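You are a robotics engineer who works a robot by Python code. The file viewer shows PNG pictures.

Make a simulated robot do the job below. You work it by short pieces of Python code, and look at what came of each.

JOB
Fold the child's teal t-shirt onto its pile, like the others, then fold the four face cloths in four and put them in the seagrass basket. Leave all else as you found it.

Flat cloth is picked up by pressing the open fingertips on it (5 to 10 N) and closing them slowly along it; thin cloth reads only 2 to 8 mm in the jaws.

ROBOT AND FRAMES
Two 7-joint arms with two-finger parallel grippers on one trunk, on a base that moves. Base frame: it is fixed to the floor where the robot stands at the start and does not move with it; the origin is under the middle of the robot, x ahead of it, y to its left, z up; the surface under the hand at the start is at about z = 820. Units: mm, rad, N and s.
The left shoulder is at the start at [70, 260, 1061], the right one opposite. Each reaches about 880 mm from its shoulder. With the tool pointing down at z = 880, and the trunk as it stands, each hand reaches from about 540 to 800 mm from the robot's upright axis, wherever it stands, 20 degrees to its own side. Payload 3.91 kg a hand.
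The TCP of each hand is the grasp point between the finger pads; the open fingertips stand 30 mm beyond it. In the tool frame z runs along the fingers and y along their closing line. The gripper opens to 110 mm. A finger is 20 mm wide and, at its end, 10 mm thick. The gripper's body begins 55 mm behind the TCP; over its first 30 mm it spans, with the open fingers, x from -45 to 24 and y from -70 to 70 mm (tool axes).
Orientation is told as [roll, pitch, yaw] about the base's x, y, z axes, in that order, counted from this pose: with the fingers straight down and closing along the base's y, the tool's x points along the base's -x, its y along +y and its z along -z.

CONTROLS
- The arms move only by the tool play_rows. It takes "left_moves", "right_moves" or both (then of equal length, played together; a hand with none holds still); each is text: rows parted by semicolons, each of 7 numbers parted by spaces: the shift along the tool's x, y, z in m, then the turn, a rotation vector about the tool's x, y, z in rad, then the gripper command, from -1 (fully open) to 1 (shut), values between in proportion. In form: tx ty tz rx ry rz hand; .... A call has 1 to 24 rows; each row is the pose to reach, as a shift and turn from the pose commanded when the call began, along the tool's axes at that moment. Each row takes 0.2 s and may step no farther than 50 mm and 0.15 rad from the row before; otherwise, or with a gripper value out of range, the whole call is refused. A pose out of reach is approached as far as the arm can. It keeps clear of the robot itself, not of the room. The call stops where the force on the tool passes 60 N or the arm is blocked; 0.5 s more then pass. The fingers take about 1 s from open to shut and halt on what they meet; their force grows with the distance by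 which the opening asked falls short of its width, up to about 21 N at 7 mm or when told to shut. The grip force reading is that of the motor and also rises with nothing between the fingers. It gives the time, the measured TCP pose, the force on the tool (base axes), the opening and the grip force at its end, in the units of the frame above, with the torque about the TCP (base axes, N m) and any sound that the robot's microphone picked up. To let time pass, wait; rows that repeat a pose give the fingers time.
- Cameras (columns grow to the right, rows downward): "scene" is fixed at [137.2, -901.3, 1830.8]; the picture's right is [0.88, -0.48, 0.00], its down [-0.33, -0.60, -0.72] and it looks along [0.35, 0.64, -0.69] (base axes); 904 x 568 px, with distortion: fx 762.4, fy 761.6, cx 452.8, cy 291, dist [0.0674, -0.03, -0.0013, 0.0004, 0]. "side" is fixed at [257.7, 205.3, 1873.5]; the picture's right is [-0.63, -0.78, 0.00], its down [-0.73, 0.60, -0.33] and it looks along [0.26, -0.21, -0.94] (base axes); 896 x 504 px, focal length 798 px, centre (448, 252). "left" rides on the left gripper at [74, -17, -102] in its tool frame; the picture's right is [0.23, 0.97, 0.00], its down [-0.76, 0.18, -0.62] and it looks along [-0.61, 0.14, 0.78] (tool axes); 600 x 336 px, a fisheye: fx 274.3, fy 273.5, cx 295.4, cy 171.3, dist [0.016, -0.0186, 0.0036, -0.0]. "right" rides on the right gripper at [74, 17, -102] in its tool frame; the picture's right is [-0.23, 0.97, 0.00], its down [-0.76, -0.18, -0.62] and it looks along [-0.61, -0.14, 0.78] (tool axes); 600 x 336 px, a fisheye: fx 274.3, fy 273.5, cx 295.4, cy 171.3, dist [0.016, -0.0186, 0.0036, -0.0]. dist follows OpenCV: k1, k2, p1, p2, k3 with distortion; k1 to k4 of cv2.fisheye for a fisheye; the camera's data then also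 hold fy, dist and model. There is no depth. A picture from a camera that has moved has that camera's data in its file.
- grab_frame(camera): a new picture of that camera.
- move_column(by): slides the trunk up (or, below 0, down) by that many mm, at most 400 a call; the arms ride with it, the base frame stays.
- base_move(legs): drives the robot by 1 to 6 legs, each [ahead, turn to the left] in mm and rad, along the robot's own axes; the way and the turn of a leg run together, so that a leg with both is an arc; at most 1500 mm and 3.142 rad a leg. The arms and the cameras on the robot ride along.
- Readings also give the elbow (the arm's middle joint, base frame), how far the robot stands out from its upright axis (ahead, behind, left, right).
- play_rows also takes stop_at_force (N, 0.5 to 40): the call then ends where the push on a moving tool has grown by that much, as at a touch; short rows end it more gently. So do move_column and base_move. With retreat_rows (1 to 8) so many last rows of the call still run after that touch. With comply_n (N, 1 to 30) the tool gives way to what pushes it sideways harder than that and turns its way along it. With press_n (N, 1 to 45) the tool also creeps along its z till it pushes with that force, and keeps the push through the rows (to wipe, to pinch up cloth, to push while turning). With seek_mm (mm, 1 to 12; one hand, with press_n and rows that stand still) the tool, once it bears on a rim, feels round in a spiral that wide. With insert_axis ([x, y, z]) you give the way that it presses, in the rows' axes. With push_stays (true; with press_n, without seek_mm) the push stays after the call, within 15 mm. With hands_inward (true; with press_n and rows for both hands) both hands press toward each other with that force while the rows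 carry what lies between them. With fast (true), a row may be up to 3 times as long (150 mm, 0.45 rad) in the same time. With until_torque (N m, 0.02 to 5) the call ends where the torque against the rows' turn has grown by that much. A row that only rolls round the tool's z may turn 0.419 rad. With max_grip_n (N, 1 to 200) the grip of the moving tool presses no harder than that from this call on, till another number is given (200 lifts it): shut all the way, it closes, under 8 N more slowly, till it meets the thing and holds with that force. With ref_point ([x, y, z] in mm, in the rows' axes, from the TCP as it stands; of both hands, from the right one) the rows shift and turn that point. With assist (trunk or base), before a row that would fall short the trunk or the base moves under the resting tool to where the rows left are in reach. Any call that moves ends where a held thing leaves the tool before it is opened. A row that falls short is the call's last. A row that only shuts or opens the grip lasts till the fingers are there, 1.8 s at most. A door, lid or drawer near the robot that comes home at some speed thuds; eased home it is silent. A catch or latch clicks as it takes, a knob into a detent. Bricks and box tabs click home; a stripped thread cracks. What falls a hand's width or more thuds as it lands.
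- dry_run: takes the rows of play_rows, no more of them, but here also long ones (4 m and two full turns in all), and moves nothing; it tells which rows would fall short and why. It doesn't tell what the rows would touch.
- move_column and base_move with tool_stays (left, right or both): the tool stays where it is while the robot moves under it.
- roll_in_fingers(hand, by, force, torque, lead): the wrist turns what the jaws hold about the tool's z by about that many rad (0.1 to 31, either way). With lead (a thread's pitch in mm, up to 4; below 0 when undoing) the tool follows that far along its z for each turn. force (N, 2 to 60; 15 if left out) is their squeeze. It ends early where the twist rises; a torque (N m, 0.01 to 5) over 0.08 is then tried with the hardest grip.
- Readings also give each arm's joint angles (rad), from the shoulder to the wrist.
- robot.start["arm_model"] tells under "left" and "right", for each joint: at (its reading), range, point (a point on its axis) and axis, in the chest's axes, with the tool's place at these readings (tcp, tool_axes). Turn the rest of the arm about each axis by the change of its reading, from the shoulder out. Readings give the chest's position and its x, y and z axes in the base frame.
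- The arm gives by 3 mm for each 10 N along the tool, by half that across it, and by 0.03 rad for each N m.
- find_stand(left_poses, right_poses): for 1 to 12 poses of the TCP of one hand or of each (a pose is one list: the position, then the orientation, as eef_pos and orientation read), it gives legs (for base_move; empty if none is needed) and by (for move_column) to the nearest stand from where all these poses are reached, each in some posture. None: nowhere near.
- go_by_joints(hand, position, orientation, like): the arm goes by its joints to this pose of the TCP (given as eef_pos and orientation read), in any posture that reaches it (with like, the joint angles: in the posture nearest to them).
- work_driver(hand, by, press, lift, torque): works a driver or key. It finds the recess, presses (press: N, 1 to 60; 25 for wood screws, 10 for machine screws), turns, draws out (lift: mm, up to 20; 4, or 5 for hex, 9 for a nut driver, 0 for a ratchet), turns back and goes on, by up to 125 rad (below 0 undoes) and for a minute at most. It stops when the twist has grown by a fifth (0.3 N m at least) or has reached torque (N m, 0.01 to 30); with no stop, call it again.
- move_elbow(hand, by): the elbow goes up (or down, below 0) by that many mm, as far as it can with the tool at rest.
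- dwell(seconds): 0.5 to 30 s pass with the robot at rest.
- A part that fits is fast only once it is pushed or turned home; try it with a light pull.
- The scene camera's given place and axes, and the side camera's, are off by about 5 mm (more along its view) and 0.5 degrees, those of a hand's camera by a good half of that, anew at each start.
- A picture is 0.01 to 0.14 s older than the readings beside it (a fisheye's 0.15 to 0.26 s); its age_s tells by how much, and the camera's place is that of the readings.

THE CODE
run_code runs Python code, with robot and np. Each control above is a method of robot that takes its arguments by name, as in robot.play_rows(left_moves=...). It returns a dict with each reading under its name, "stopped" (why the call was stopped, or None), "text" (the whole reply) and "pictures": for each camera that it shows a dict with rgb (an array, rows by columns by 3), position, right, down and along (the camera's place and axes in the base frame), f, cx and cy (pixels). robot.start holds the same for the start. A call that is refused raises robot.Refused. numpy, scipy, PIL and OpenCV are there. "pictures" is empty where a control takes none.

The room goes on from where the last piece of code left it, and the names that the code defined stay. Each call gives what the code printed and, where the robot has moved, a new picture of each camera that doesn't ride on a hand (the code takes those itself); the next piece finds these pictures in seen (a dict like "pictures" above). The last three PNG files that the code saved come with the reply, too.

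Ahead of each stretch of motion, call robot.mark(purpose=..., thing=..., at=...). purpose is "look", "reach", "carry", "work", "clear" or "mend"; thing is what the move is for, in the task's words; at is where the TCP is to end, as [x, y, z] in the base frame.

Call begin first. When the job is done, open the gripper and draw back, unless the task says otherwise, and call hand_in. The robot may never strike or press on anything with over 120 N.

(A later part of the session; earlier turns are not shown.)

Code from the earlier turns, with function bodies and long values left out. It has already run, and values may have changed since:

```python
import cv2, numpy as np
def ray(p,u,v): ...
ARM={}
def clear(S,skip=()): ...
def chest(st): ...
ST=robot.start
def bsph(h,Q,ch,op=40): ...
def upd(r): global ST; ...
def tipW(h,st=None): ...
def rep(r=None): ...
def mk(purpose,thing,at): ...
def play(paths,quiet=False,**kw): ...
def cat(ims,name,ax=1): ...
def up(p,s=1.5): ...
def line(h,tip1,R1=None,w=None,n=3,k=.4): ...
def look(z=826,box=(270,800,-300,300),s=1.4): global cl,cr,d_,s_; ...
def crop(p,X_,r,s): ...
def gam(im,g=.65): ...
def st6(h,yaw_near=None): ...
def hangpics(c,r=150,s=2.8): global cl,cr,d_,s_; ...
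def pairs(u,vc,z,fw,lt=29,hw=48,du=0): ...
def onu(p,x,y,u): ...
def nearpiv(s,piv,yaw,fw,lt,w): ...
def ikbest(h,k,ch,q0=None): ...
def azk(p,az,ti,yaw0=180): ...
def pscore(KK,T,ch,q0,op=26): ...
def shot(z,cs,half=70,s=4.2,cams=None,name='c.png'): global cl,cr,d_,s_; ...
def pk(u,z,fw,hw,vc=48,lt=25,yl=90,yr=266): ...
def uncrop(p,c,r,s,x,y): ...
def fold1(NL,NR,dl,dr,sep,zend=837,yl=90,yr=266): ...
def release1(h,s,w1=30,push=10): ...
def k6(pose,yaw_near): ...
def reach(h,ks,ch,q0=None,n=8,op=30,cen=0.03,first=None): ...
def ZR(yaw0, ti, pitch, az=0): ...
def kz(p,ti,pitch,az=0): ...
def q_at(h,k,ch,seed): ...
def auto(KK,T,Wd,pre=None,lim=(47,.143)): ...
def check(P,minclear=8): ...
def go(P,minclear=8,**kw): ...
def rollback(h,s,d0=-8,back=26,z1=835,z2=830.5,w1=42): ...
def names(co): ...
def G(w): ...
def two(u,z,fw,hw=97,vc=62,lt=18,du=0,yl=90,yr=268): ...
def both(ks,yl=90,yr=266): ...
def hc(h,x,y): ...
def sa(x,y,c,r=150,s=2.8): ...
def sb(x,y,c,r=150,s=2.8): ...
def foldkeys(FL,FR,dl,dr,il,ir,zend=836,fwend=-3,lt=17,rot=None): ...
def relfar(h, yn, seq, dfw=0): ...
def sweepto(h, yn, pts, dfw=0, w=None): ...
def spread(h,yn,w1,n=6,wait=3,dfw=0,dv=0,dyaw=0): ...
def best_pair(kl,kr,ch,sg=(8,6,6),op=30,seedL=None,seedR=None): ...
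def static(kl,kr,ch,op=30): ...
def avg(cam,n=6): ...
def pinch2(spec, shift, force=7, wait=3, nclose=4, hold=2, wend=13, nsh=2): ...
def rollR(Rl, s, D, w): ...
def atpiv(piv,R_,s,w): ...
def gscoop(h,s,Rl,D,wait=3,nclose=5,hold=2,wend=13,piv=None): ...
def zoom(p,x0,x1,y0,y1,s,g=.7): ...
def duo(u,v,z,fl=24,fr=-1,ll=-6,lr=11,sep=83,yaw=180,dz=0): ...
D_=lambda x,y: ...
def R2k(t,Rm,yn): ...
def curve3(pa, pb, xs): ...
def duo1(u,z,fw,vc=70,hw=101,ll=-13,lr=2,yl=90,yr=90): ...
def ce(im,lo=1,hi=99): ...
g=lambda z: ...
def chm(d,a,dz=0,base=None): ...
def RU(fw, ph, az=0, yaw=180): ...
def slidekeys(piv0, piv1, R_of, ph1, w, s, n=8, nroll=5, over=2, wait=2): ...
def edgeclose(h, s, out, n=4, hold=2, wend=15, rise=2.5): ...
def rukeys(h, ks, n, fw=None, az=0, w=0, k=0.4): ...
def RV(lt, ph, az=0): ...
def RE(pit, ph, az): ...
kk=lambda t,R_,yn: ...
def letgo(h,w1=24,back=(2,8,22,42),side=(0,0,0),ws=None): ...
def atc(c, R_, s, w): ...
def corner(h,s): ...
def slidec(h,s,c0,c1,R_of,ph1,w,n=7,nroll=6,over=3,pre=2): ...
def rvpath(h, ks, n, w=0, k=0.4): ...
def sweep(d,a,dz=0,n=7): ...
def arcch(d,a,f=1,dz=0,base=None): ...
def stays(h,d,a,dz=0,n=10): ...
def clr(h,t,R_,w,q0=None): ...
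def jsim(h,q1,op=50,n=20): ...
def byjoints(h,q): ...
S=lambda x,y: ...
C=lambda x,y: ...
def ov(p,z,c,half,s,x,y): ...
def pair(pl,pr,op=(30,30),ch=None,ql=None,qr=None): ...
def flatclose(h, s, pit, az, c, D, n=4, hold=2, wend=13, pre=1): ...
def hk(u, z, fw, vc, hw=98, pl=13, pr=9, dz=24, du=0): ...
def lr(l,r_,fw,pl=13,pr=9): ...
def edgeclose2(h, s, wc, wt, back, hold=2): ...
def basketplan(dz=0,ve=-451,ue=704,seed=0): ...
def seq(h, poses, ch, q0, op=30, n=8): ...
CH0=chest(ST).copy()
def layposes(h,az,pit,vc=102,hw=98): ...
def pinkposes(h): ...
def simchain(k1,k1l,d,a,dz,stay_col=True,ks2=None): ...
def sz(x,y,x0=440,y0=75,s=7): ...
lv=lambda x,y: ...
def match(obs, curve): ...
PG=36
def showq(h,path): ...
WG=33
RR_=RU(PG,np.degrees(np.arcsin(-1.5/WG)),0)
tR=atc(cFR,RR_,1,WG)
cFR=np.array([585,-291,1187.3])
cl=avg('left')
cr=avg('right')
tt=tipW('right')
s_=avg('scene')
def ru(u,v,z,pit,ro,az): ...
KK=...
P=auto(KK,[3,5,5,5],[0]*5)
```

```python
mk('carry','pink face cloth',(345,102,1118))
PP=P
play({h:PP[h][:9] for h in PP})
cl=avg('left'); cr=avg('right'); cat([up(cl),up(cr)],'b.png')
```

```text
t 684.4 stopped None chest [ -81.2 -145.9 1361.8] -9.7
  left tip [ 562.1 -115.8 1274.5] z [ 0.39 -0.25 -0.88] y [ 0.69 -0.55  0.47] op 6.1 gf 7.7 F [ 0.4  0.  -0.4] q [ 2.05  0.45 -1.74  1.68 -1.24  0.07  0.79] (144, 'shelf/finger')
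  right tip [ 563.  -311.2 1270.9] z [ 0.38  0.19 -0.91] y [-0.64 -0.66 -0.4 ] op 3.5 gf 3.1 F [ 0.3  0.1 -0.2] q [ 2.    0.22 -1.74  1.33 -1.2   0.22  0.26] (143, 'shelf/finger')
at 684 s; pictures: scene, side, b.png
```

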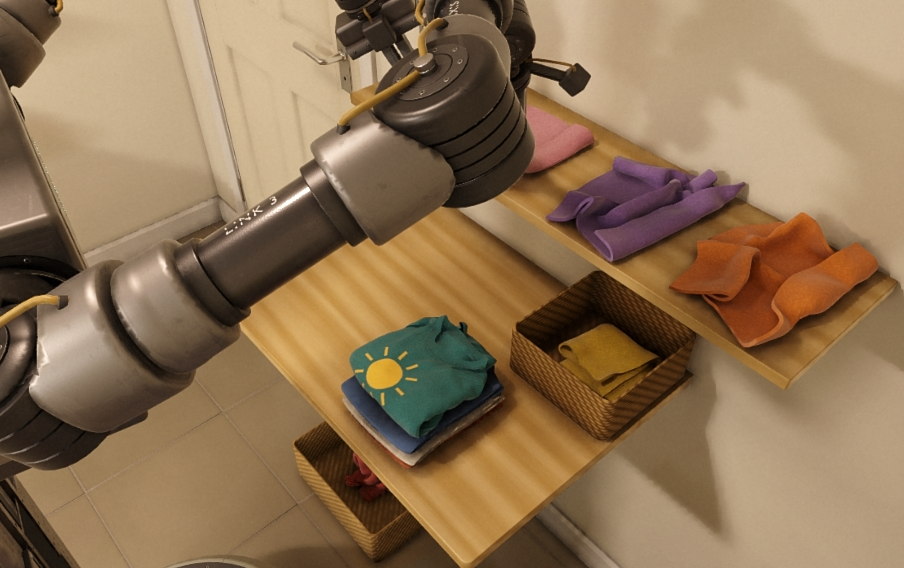

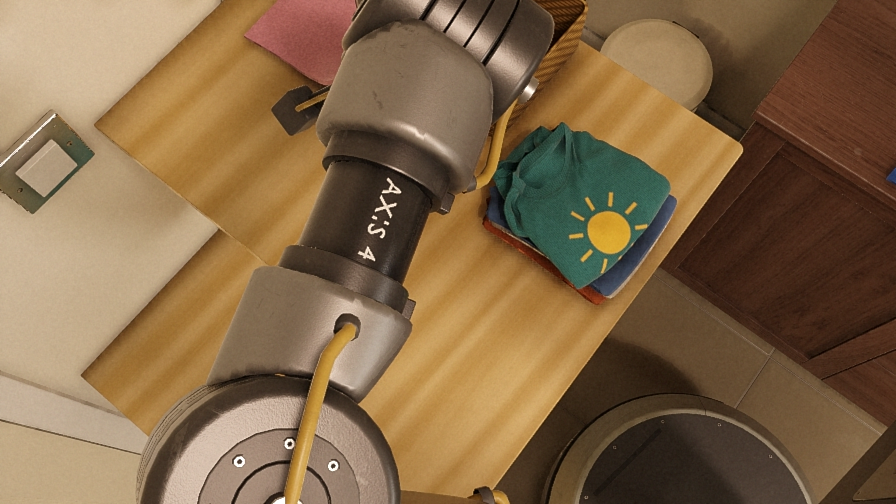

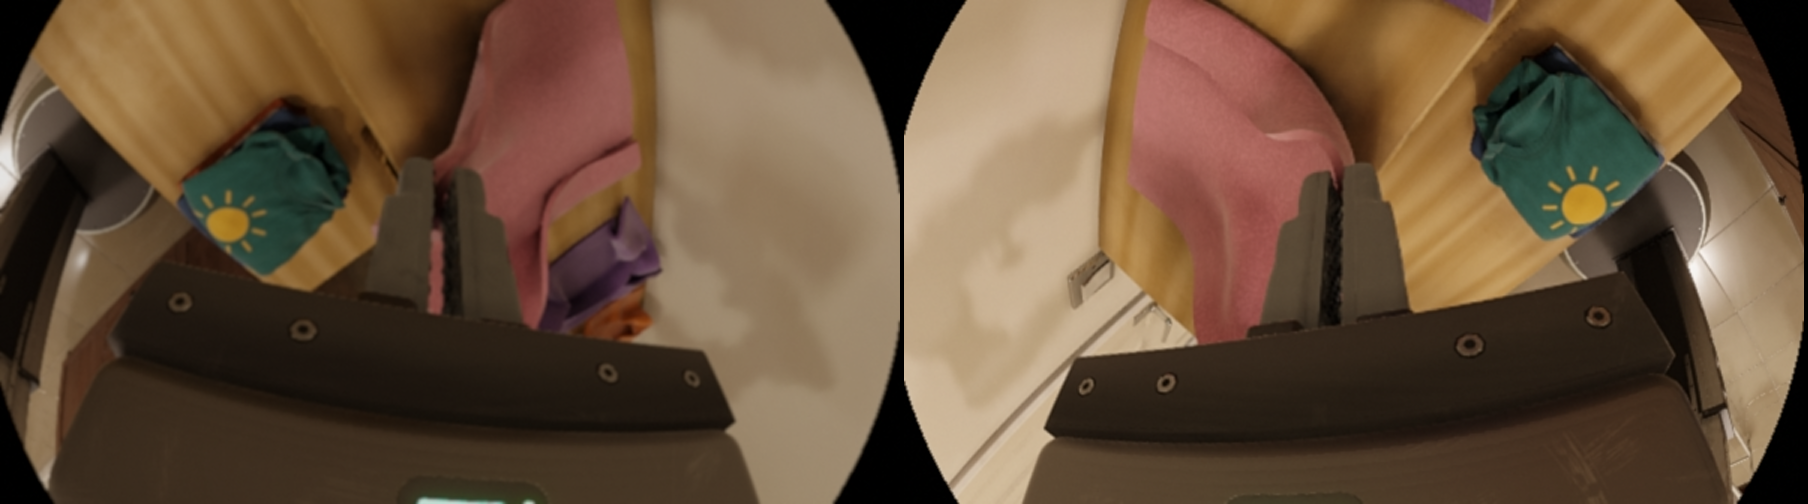

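```python
play({h:PP[h][9:] for h in PP})
cl=avg('left'); cr=avg('right'); s_=avg('scene'); cat([up(cl),up(cr)],'b.png'); cat([gam(crop(s_,(430,-190,1260),140,3.5))],'a.png')
```

```text
t 687.7 stopped None chest [ -81.3 -146.1 1361.1] -9.7
  left tip [ 404.   -89.3 1365.5] z [ 0.23 -0.48 -0.85] y [ 0.96 -0.03  0.28] op 2.6 gf 20.6 F [1.  0.4 0.2] q [ 2.21  0.73 -1.47  2.14 -1.23  0.38  1.72] (287, 'shelf/finger')
  right tip [ 405.1 -290.7 1365.5] z [ 0.23  0.48 -0.85] y [-0.96 -0.03 -0.28] op 3.5 gf 4.1 F [ 0.8 -0.1 -0.4] q [ 2.09  0.52 -1.43  1.83 -1.23  0.46  1.3 ] (287, 'shelf/finger')
at 693 s; pictures: scene, side, b.png, a.png
```

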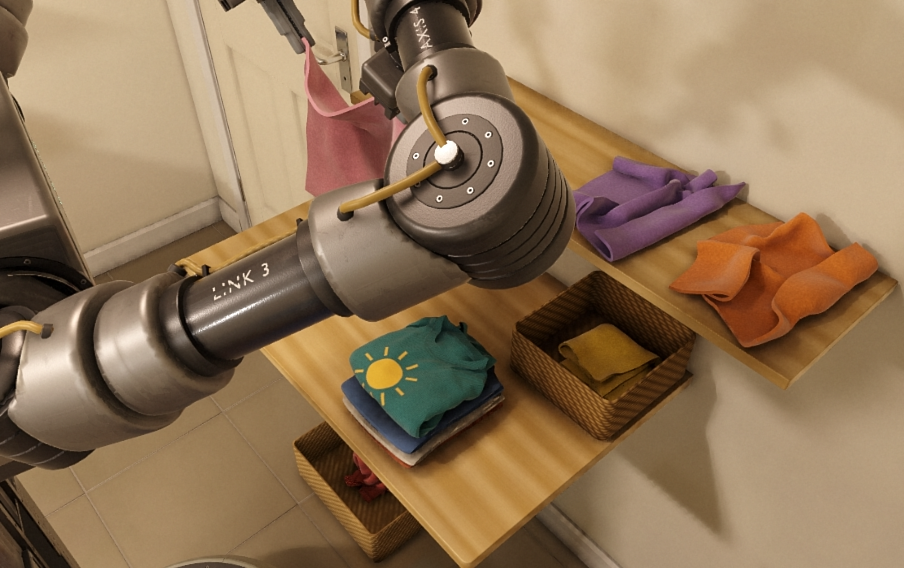

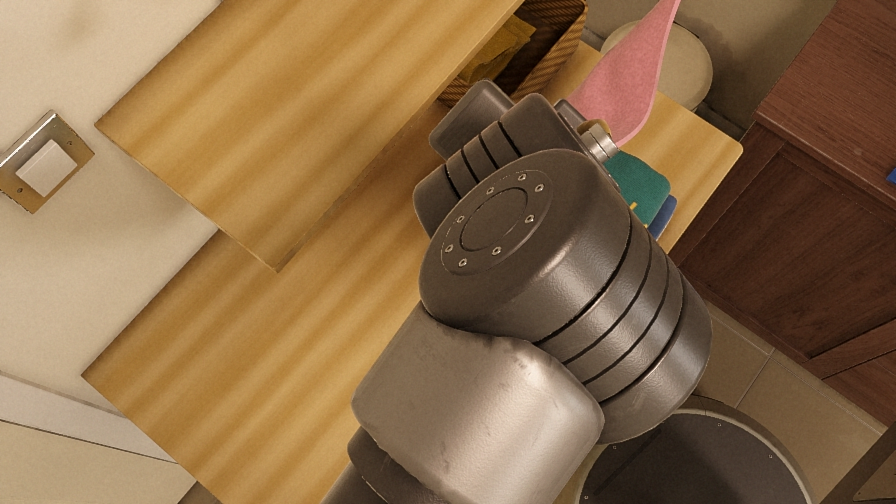

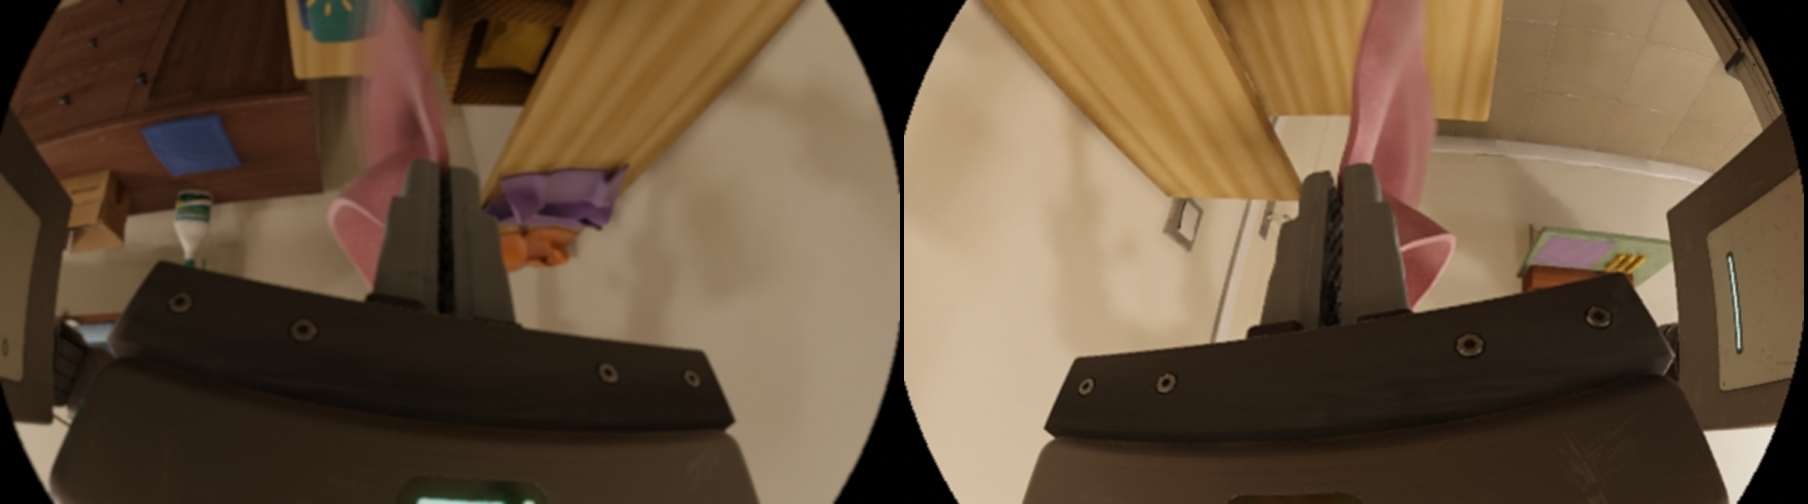

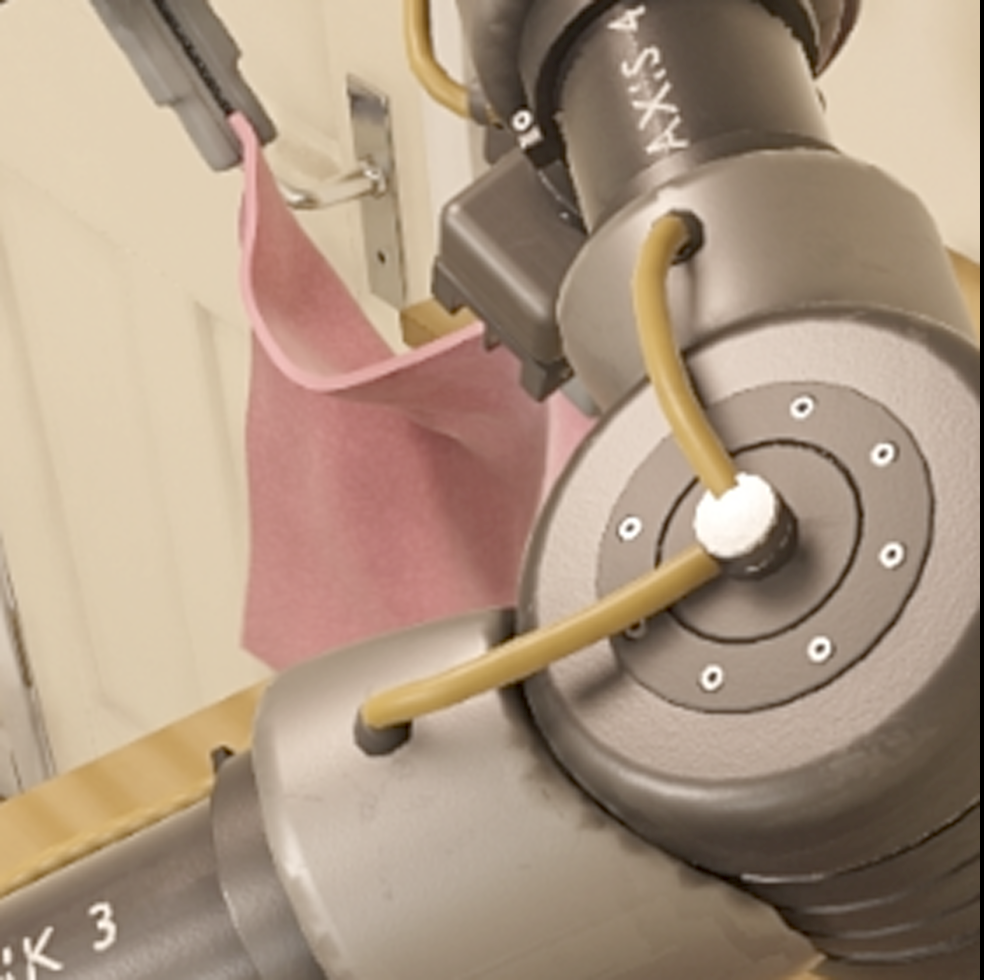

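```python
c=chest(ST); print(arcch(-45,32.8).round(2), CH0.round(2))
for f in np.linspace(0,1,5):
    c=arcch(-45,32.8,f); print([clear(bsph(h,np.array(ST[h+'_joint angles'])[None],c,10)[0]) for h in ARM])
upd(robot.base_move(legs=[[-45,float(np.radians(32.8))]])); rep()
assert ST['stopped'] is None and min(ST['left_opening'],ST['right_opening'])>1.5
upd(robot.move_column(by=-95)); rep()
```

```text
[-125.39 -151.31 1361.1     0.4 ] [-125.85 -151.33 1266.7     0.4 ]
[(286, 'shelf/finger'), (286, 'shelf/finger')]
[(302, 'shelf/finger'), (282, 'shelf/finger')]
[(326, 'shelf/finger'), (278, 'shelf/cam')]
[(365, 'shelf/finger'), (276, 'shelf/cam')]
[(417, 'shelf/finger'), (279, 'shelf/cam')]
t 695.7 stopped None chest [-129.1 -150.7 1361.1] 22.6
  left tip [ 250.9  157.3 1365.3] z [ 0.45 -0.29 -0.85] y [0.83 0.5  0.27] op 2.6 gf 21.3 F [0.8 0.8 0.4] q [ 2.21  0.73 -1.46  2.13 -1.23  0.38  1.72] (419, 'shelf/finger')
  right tip [ 359.4  -13.2 1365.7] z [-0.06  0.53 -0.85] y [-0.8  -0.54 -0.28] op 3.5 gf 3.6 F [ 0.7  0.3 -0.3] q [ 2.08  0.52 -1.43  1.83 -1.23  0.46  1.3 ] (280, 'shelf/cam')
t 697.8 stopped None chest [-129.2 -151.5 1267.1] 22.6
  left tip [ 250.6  156.3 1270.7] z [ 0.45 -0.29 -0.85] y [0.83 0.49 0.27] op 2.6 gf 21.1 F [0.5 0.9 0.2] q [ 2.21  0.73 -1.46  2.14 -1.23  0.38  1.72] (365, 'shelf/body')
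  right tip [ 359.4  -14.  1271.1] z [-0.06  0.53 -0.85] y [-0.8  -0.54 -0.28] op 3.5 gf 3.7 F [ 0.8  0.2 -0.5] q [ 2.08  0.52 -1.43  1.83 -1.23  0.46  1.3 ] (203, 'shelf/cam')
at 698 s; pictures: scene, side
```

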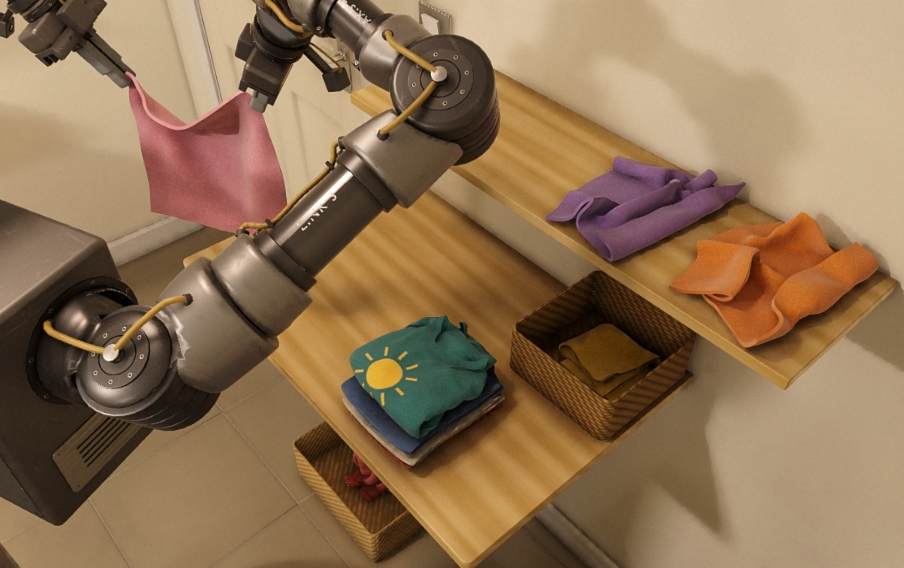

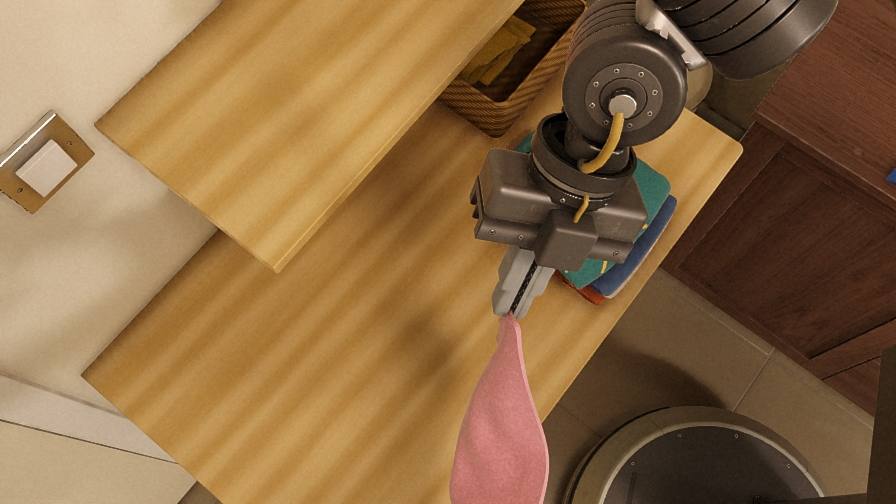

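```python
c=(305,72,1170); hangpics(c,r=125,s=3.6)
```

```text
at 699 s; pictures: a.png, b.png
```

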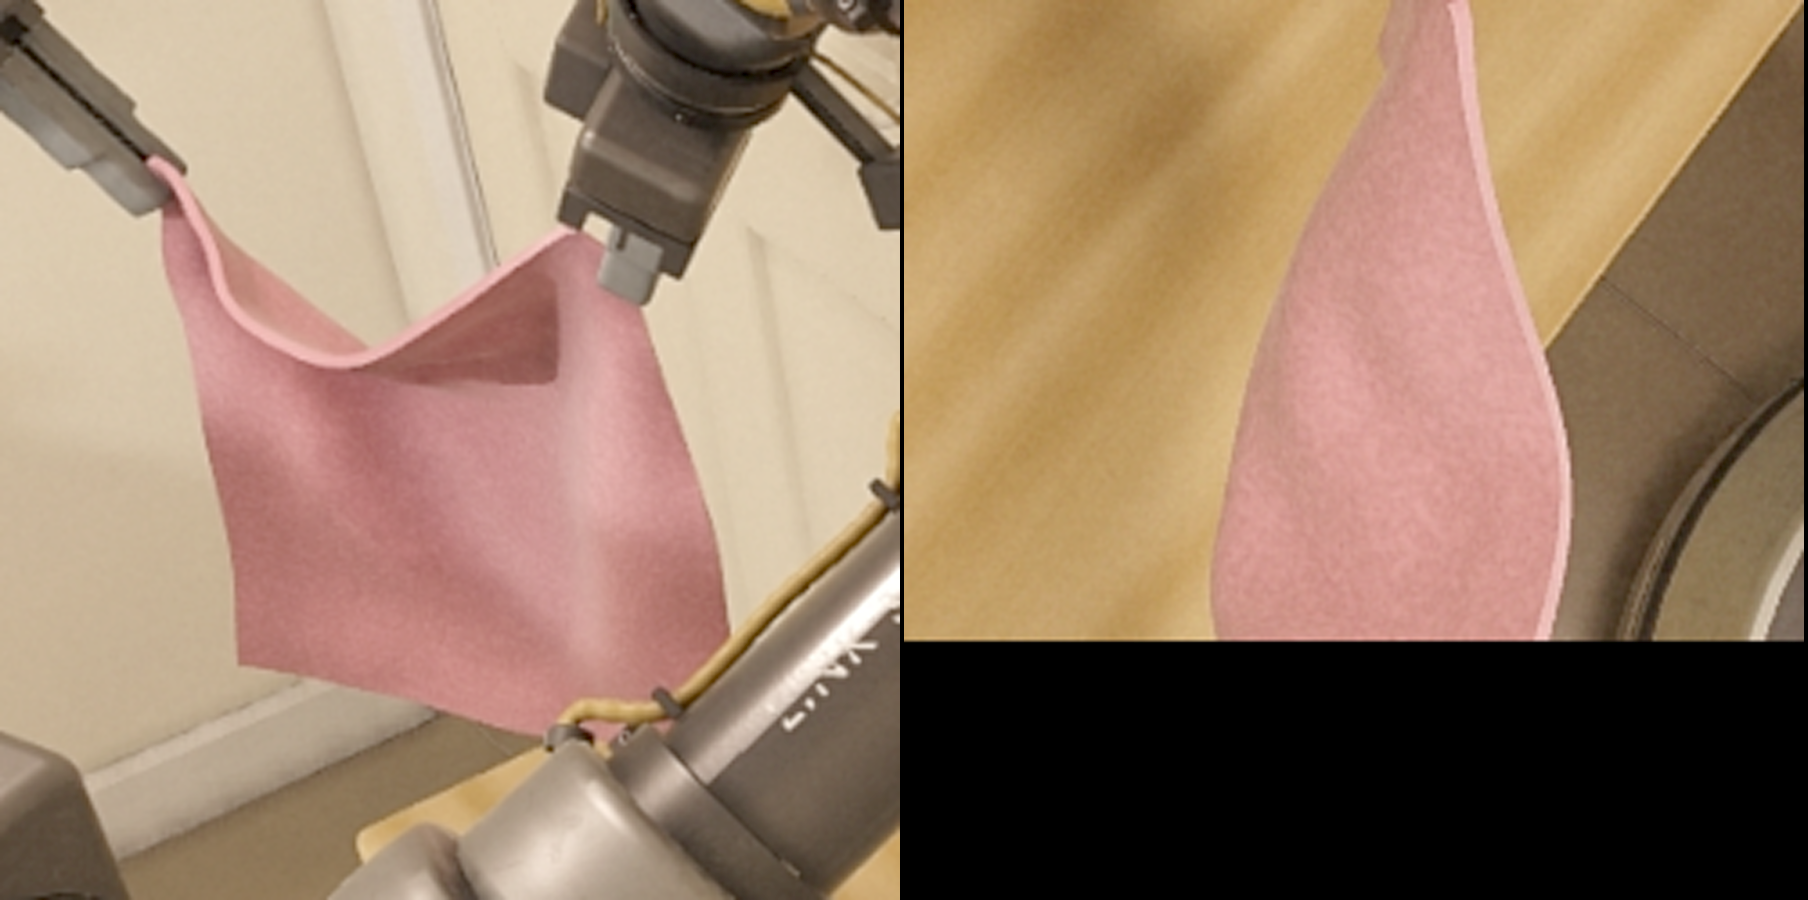

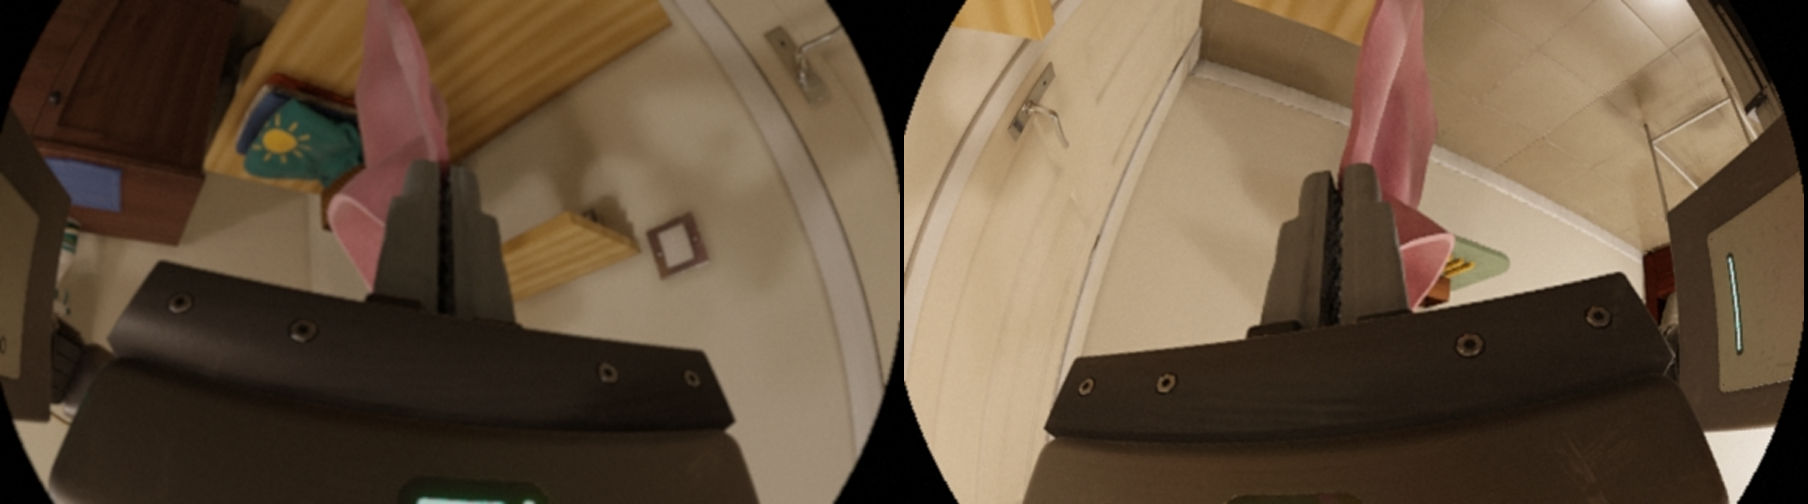

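```python
def hko(u,z,fw,vc,hw=115,pl=-36,pr=-36,dz=0,du=0):
    # cameras outward
    return list(R2k(np.array([u,vc+hw,z],float),RU(pl,-fw,90),270)),list(R2k(np.array([u+du,vc-hw,z-dz],float),RU(pr,fw,-90),90))
a,b=hko(345,1092,12,125,114)
k0l,k0r=st6('left',300),st6('right',120); print(k0l.round(),k0r.round())
KK={'left':[k0l,a],'right':[k0r,b]}
P=auto(KK,[11],[0,0]); check(P)
print([np.linalg.norm(x[0]-y[0]).round() for x,y in zip(P['left'],P['right'])])
# look ahead to the lay and the fold back
for h,i in (('left',0),('right',1)):
    ps=[hko(*k)[i] for k in [(345,1092,12,125,114),(427,1004,12,125,114),(473,940,12,125,114,-33,-33),(440,915,14,125,114,-32,-32),(402,880,24,125,114,-31,-31),(360,840,31,125,114,-30,-30)]]
    print(h,reach(h,ps,chest(ST),op=14))
```

```text
[ 251.  156. 1271.  297.   28.  -19.] [ 359.  -14. 1271.  128.   -4.   32.]
  left 11 rows (np.float64(20.8), np.float64(0.054)) margin 0.27 clear 10 (263, 'shelf/body') err 0.0 jump 0.11 endq [ 1.83  0.66 -1.83  1.46 -0.99  0.69  0.56]
  right 11 rows (np.float64(16.7), np.float64(0.053)) margin 0.26 clear 10 (140, 'shelf/elbow') err 0.0 jump 0.08 endq [ 1.8   0.48 -1.61  2.2  -1.06 -0.29  2.04]
  mutual (213, 'body/body')
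[np.float64(202.0), np.float64(202.0), np.float64(202.0), np.float64(203.0), np.float64(205.0), np.float64(208.0), np.float64(211.0), np.float64(214.0), np.float64(218.0), np.float64(223.0), np.float64(228.0)]
left ([(0.28, 0, (263, 'shelf/body')), (0.48, 0, (222, 'shelf/body')), (0.38, 0, (167, 'counter/finger')), (0.38, 0, (142, 'counter/finger')), (0.61, 0, (98, 'counter/body')), (0.71, 0, (49, 'counter/body'))], array([ 1.29,  0.7 , -1.84,  1.45, -0.45,  0.2 ,  0.22]))
right ([(0.27, 0, (137, 'shelf/elbow')), (0.32, 0, (91, 'shelf/body')), (0.62, 0, (47, 'shelf/w5')), (0.69, 0, (57, 'pile/cam')), (0.61, 0, (35, 'pile/cam')), (0.57, 0, (33, 'pile/cam'))], array([ 1.24,  0.36, -1.92,  1.95, -0.61, -1.05,  1.35]))
at 699 s; pictures: none, as the robot has not moved
```

```python
go(P)
c=(345,125,985); hangpics(c,r=115,s=3.8)
```

```text
left 11 rows (np.float64(20.8), np.float64(0.054)) margin 0.27 clear 10 (263, 'shelf/body') err 0.0 jump 0.11 endq [ 1.83  0.66 -1.83  1.46 -0.99  0.69  0.56]
  right 11 rows (np.float64(16.7), np.float64(0.053)) margin 0.26 clear 10 (140, 'shelf/elbow') err 0.0 jump 0.08 endq [ 1.8   0.48 -1.61  2.2  -1.06 -0.29  2.04]
  mutual (213, 'body/body')
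t 702.3 stopped None chest [-128.8 -151.4 1265.6] 22.6
  left tip [ 346.5  239.8 1091.3] z [ 0.17 -0.59 -0.79] y [0.98 0.   0.21] op 2.6 gf 21.0 F [1.3 1.7 0.7] q [ 1.8   0.66 -1.77  1.45 -1.04  0.67  0.53] (262, 'shelf/body')
  right tip [ 346.6   11.7 1091.2] z [ 0.17  0.59 -0.79] y [-0.98 -0.   -0.21] op 3.4 gf 4.0 F [ 0.7  0.  -0.5] q [ 1.74  0.48 -1.54  2.2  -1.12 -0.3   2.02] (127, 'shelf/elbow')
at 704 s; pictures: scene, side, a.png, b.png
```

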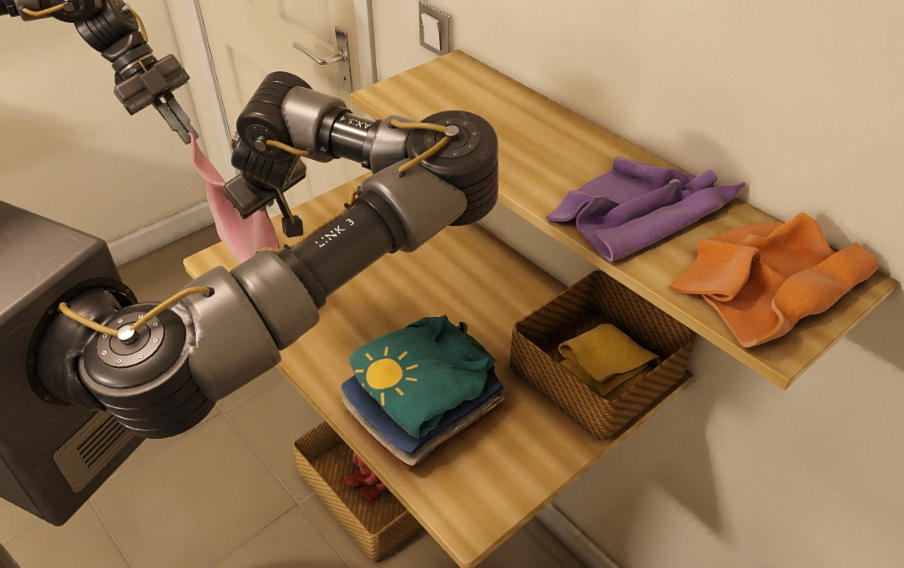

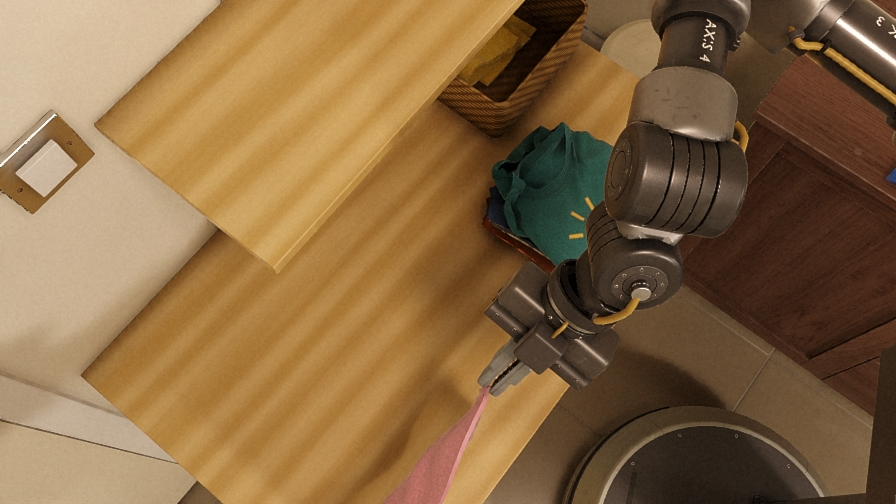

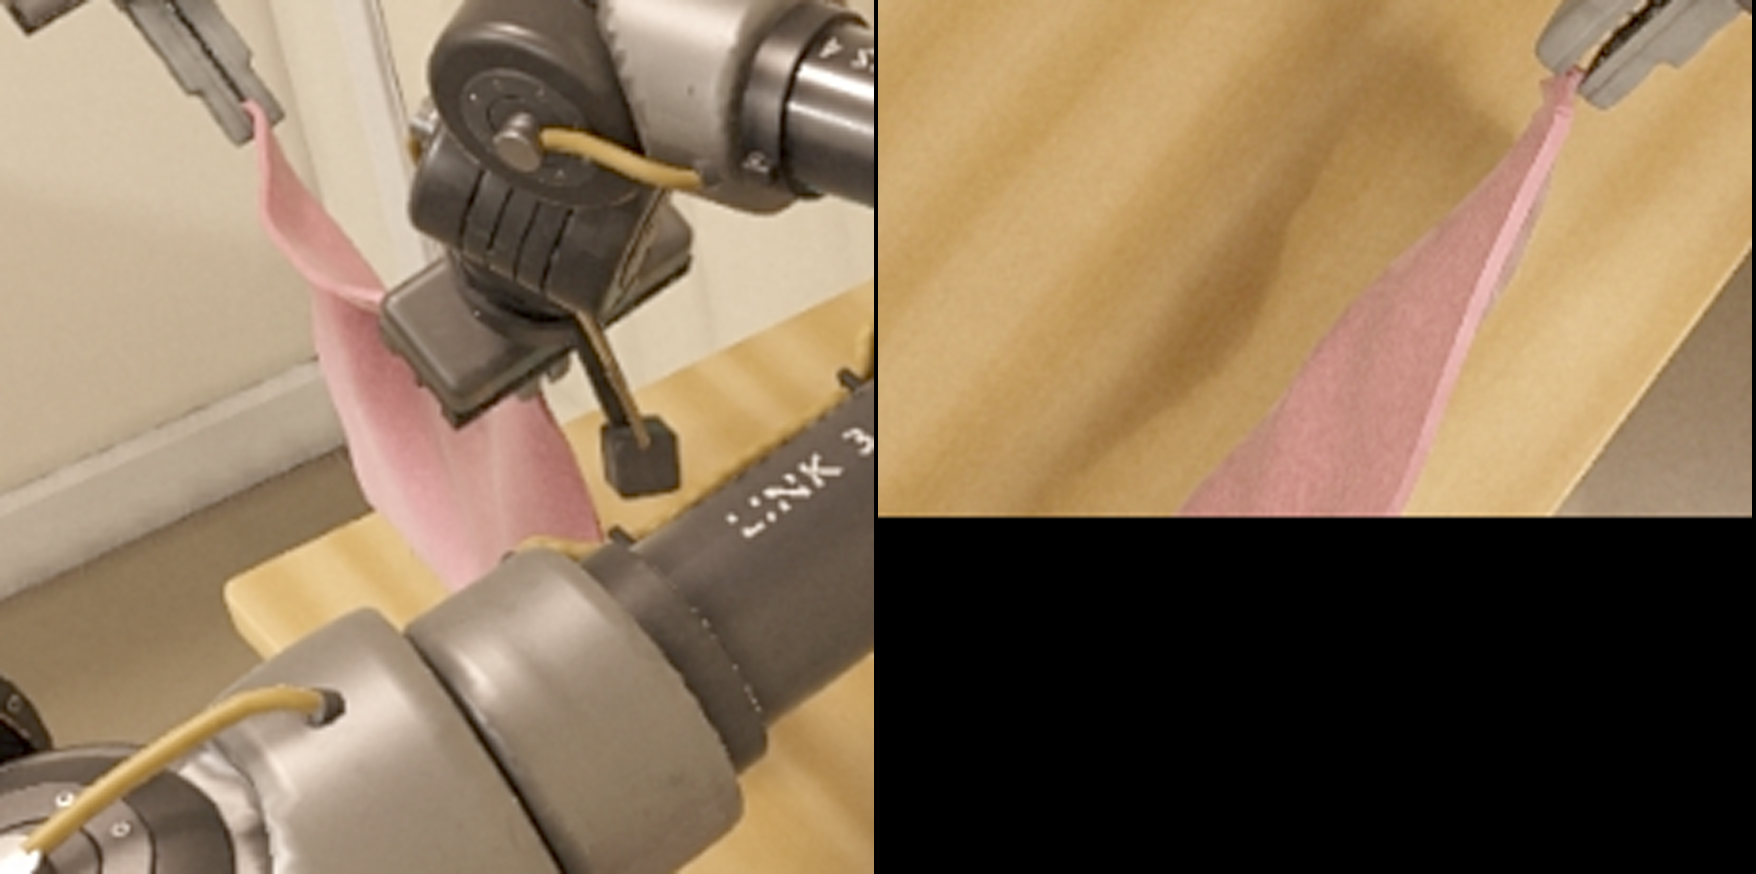

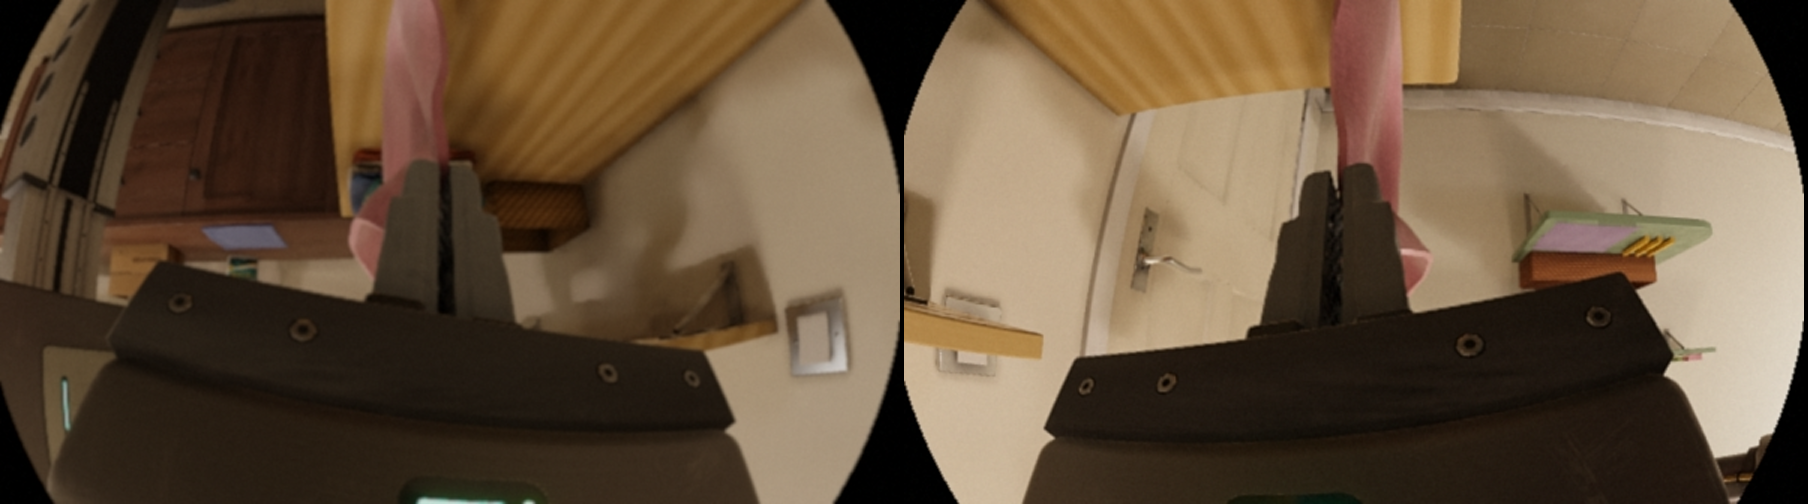

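```python
p,x,y=uncrop(s_,c,115,3.8,365,497); o,d=ray(p,x,y)
for v in (235,245,255): print((o+d*(v-o[1])/d[1]).round())
p,x,y=uncrop(s_,c,115,3.8,248,102); o,d=ray(p,x,y); print((o+d*(233-o[1])/d[1]).round())
print(corner('left',1),corner('right',1))
s_=avg('scene'); cat([gam(crop(s_,(345,200,900),50,9))],'a.png')
```

```text
[344. 235. 883.]
[347. 245. 875.]
[351. 255. 866.]
[ 341.  233. 1114.]
[ 348.95  247.93 1085.82] [ 346.25    3.65 1085.09]
at 704 s; pictures: a.png
```

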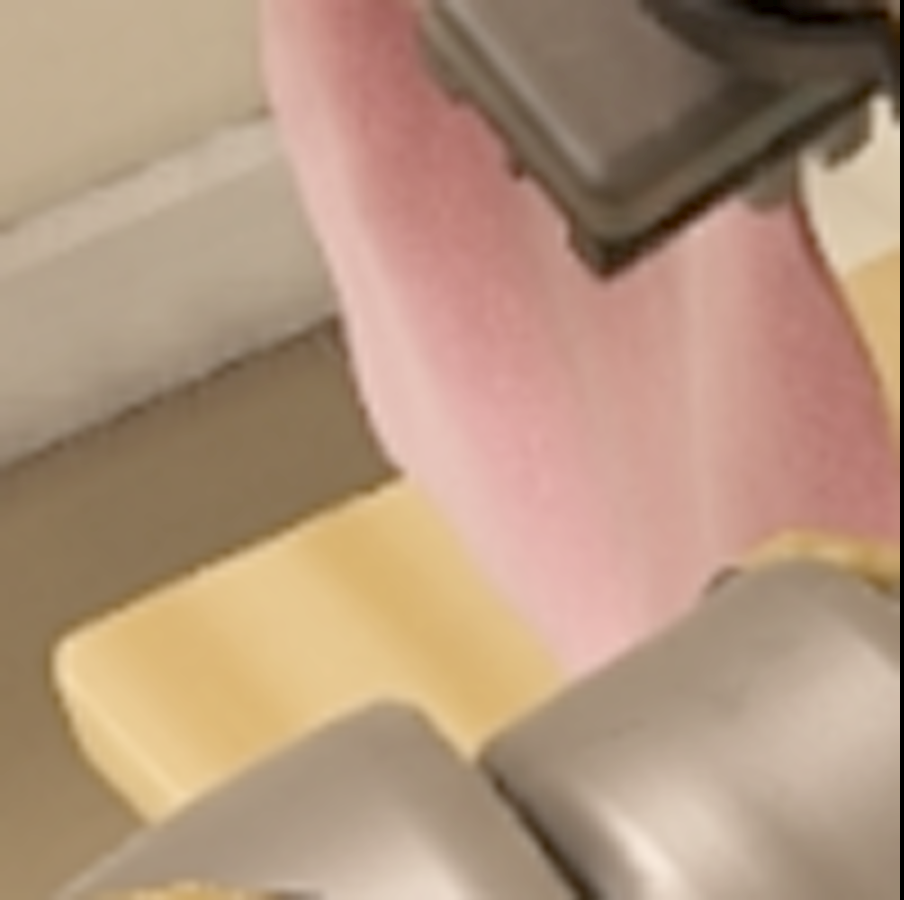

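```python
mk('work','pink face cloth, first fold',(470,125,945))
ks=[hko(350,1064,12,125,118),hko(380,1036,12,125,119.5),hko(427,982,12,125,119.5,-35,-35),hko(472,920,12,125,119.5,-34,-34)]
KK={'left':[st6('left',270)]+[k[0] for k in ks],'right':[st6('right',90)]+[k[1] for k in ks]}
P=auto(KK,[2,2,3,4],[0]*5); go(P)
look(826,(270,560,-40,300),2.6)
```

```text
left 11 rows (np.float64(24.8), np.float64(0.007)) margin 0.33 clear 10 (147, 'counter/finger') err 0.0 jump 0.15 endq [ 1.49  0.1  -2.23  0.41 -0.69  1.11  0.37]
  right 11 rows (np.float64(24.8), np.float64(0.007)) margin 0.31 clear 10 (46, 'shelf/w5') err 0.0 jump 0.1 endq [ 1.4   0.54 -1.67  1.68 -0.77 -0.29  1.32]
  mutual (264, 'finger/finger')
t 706.8 stopped None chest [-129.  -151.1 1265.6] 22.6
  left tip [470.9 244.7 918.9] z [ 0.17 -0.56 -0.81] y [ 0.98 -0.    0.2 ] op 2.6 gf 21.4 F [1.  1.7 0.6] q [ 1.48  0.1  -2.24  0.4  -0.7   1.12  0.37] (147, 'counter/finger')
  right tip [471.    5.1 920. ] z [ 0.17  0.56 -0.81] y [-0.98 -0.   -0.2 ] op 3.4 gf 3.4 F [ 0.6  0.3 -0.2] q [ 1.4   0.54 -1.67  1.69 -0.77 -0.29  1.32] (46, 'shelf/w5')
at 707 s; pictures: scene, side, a.png, b.png
```

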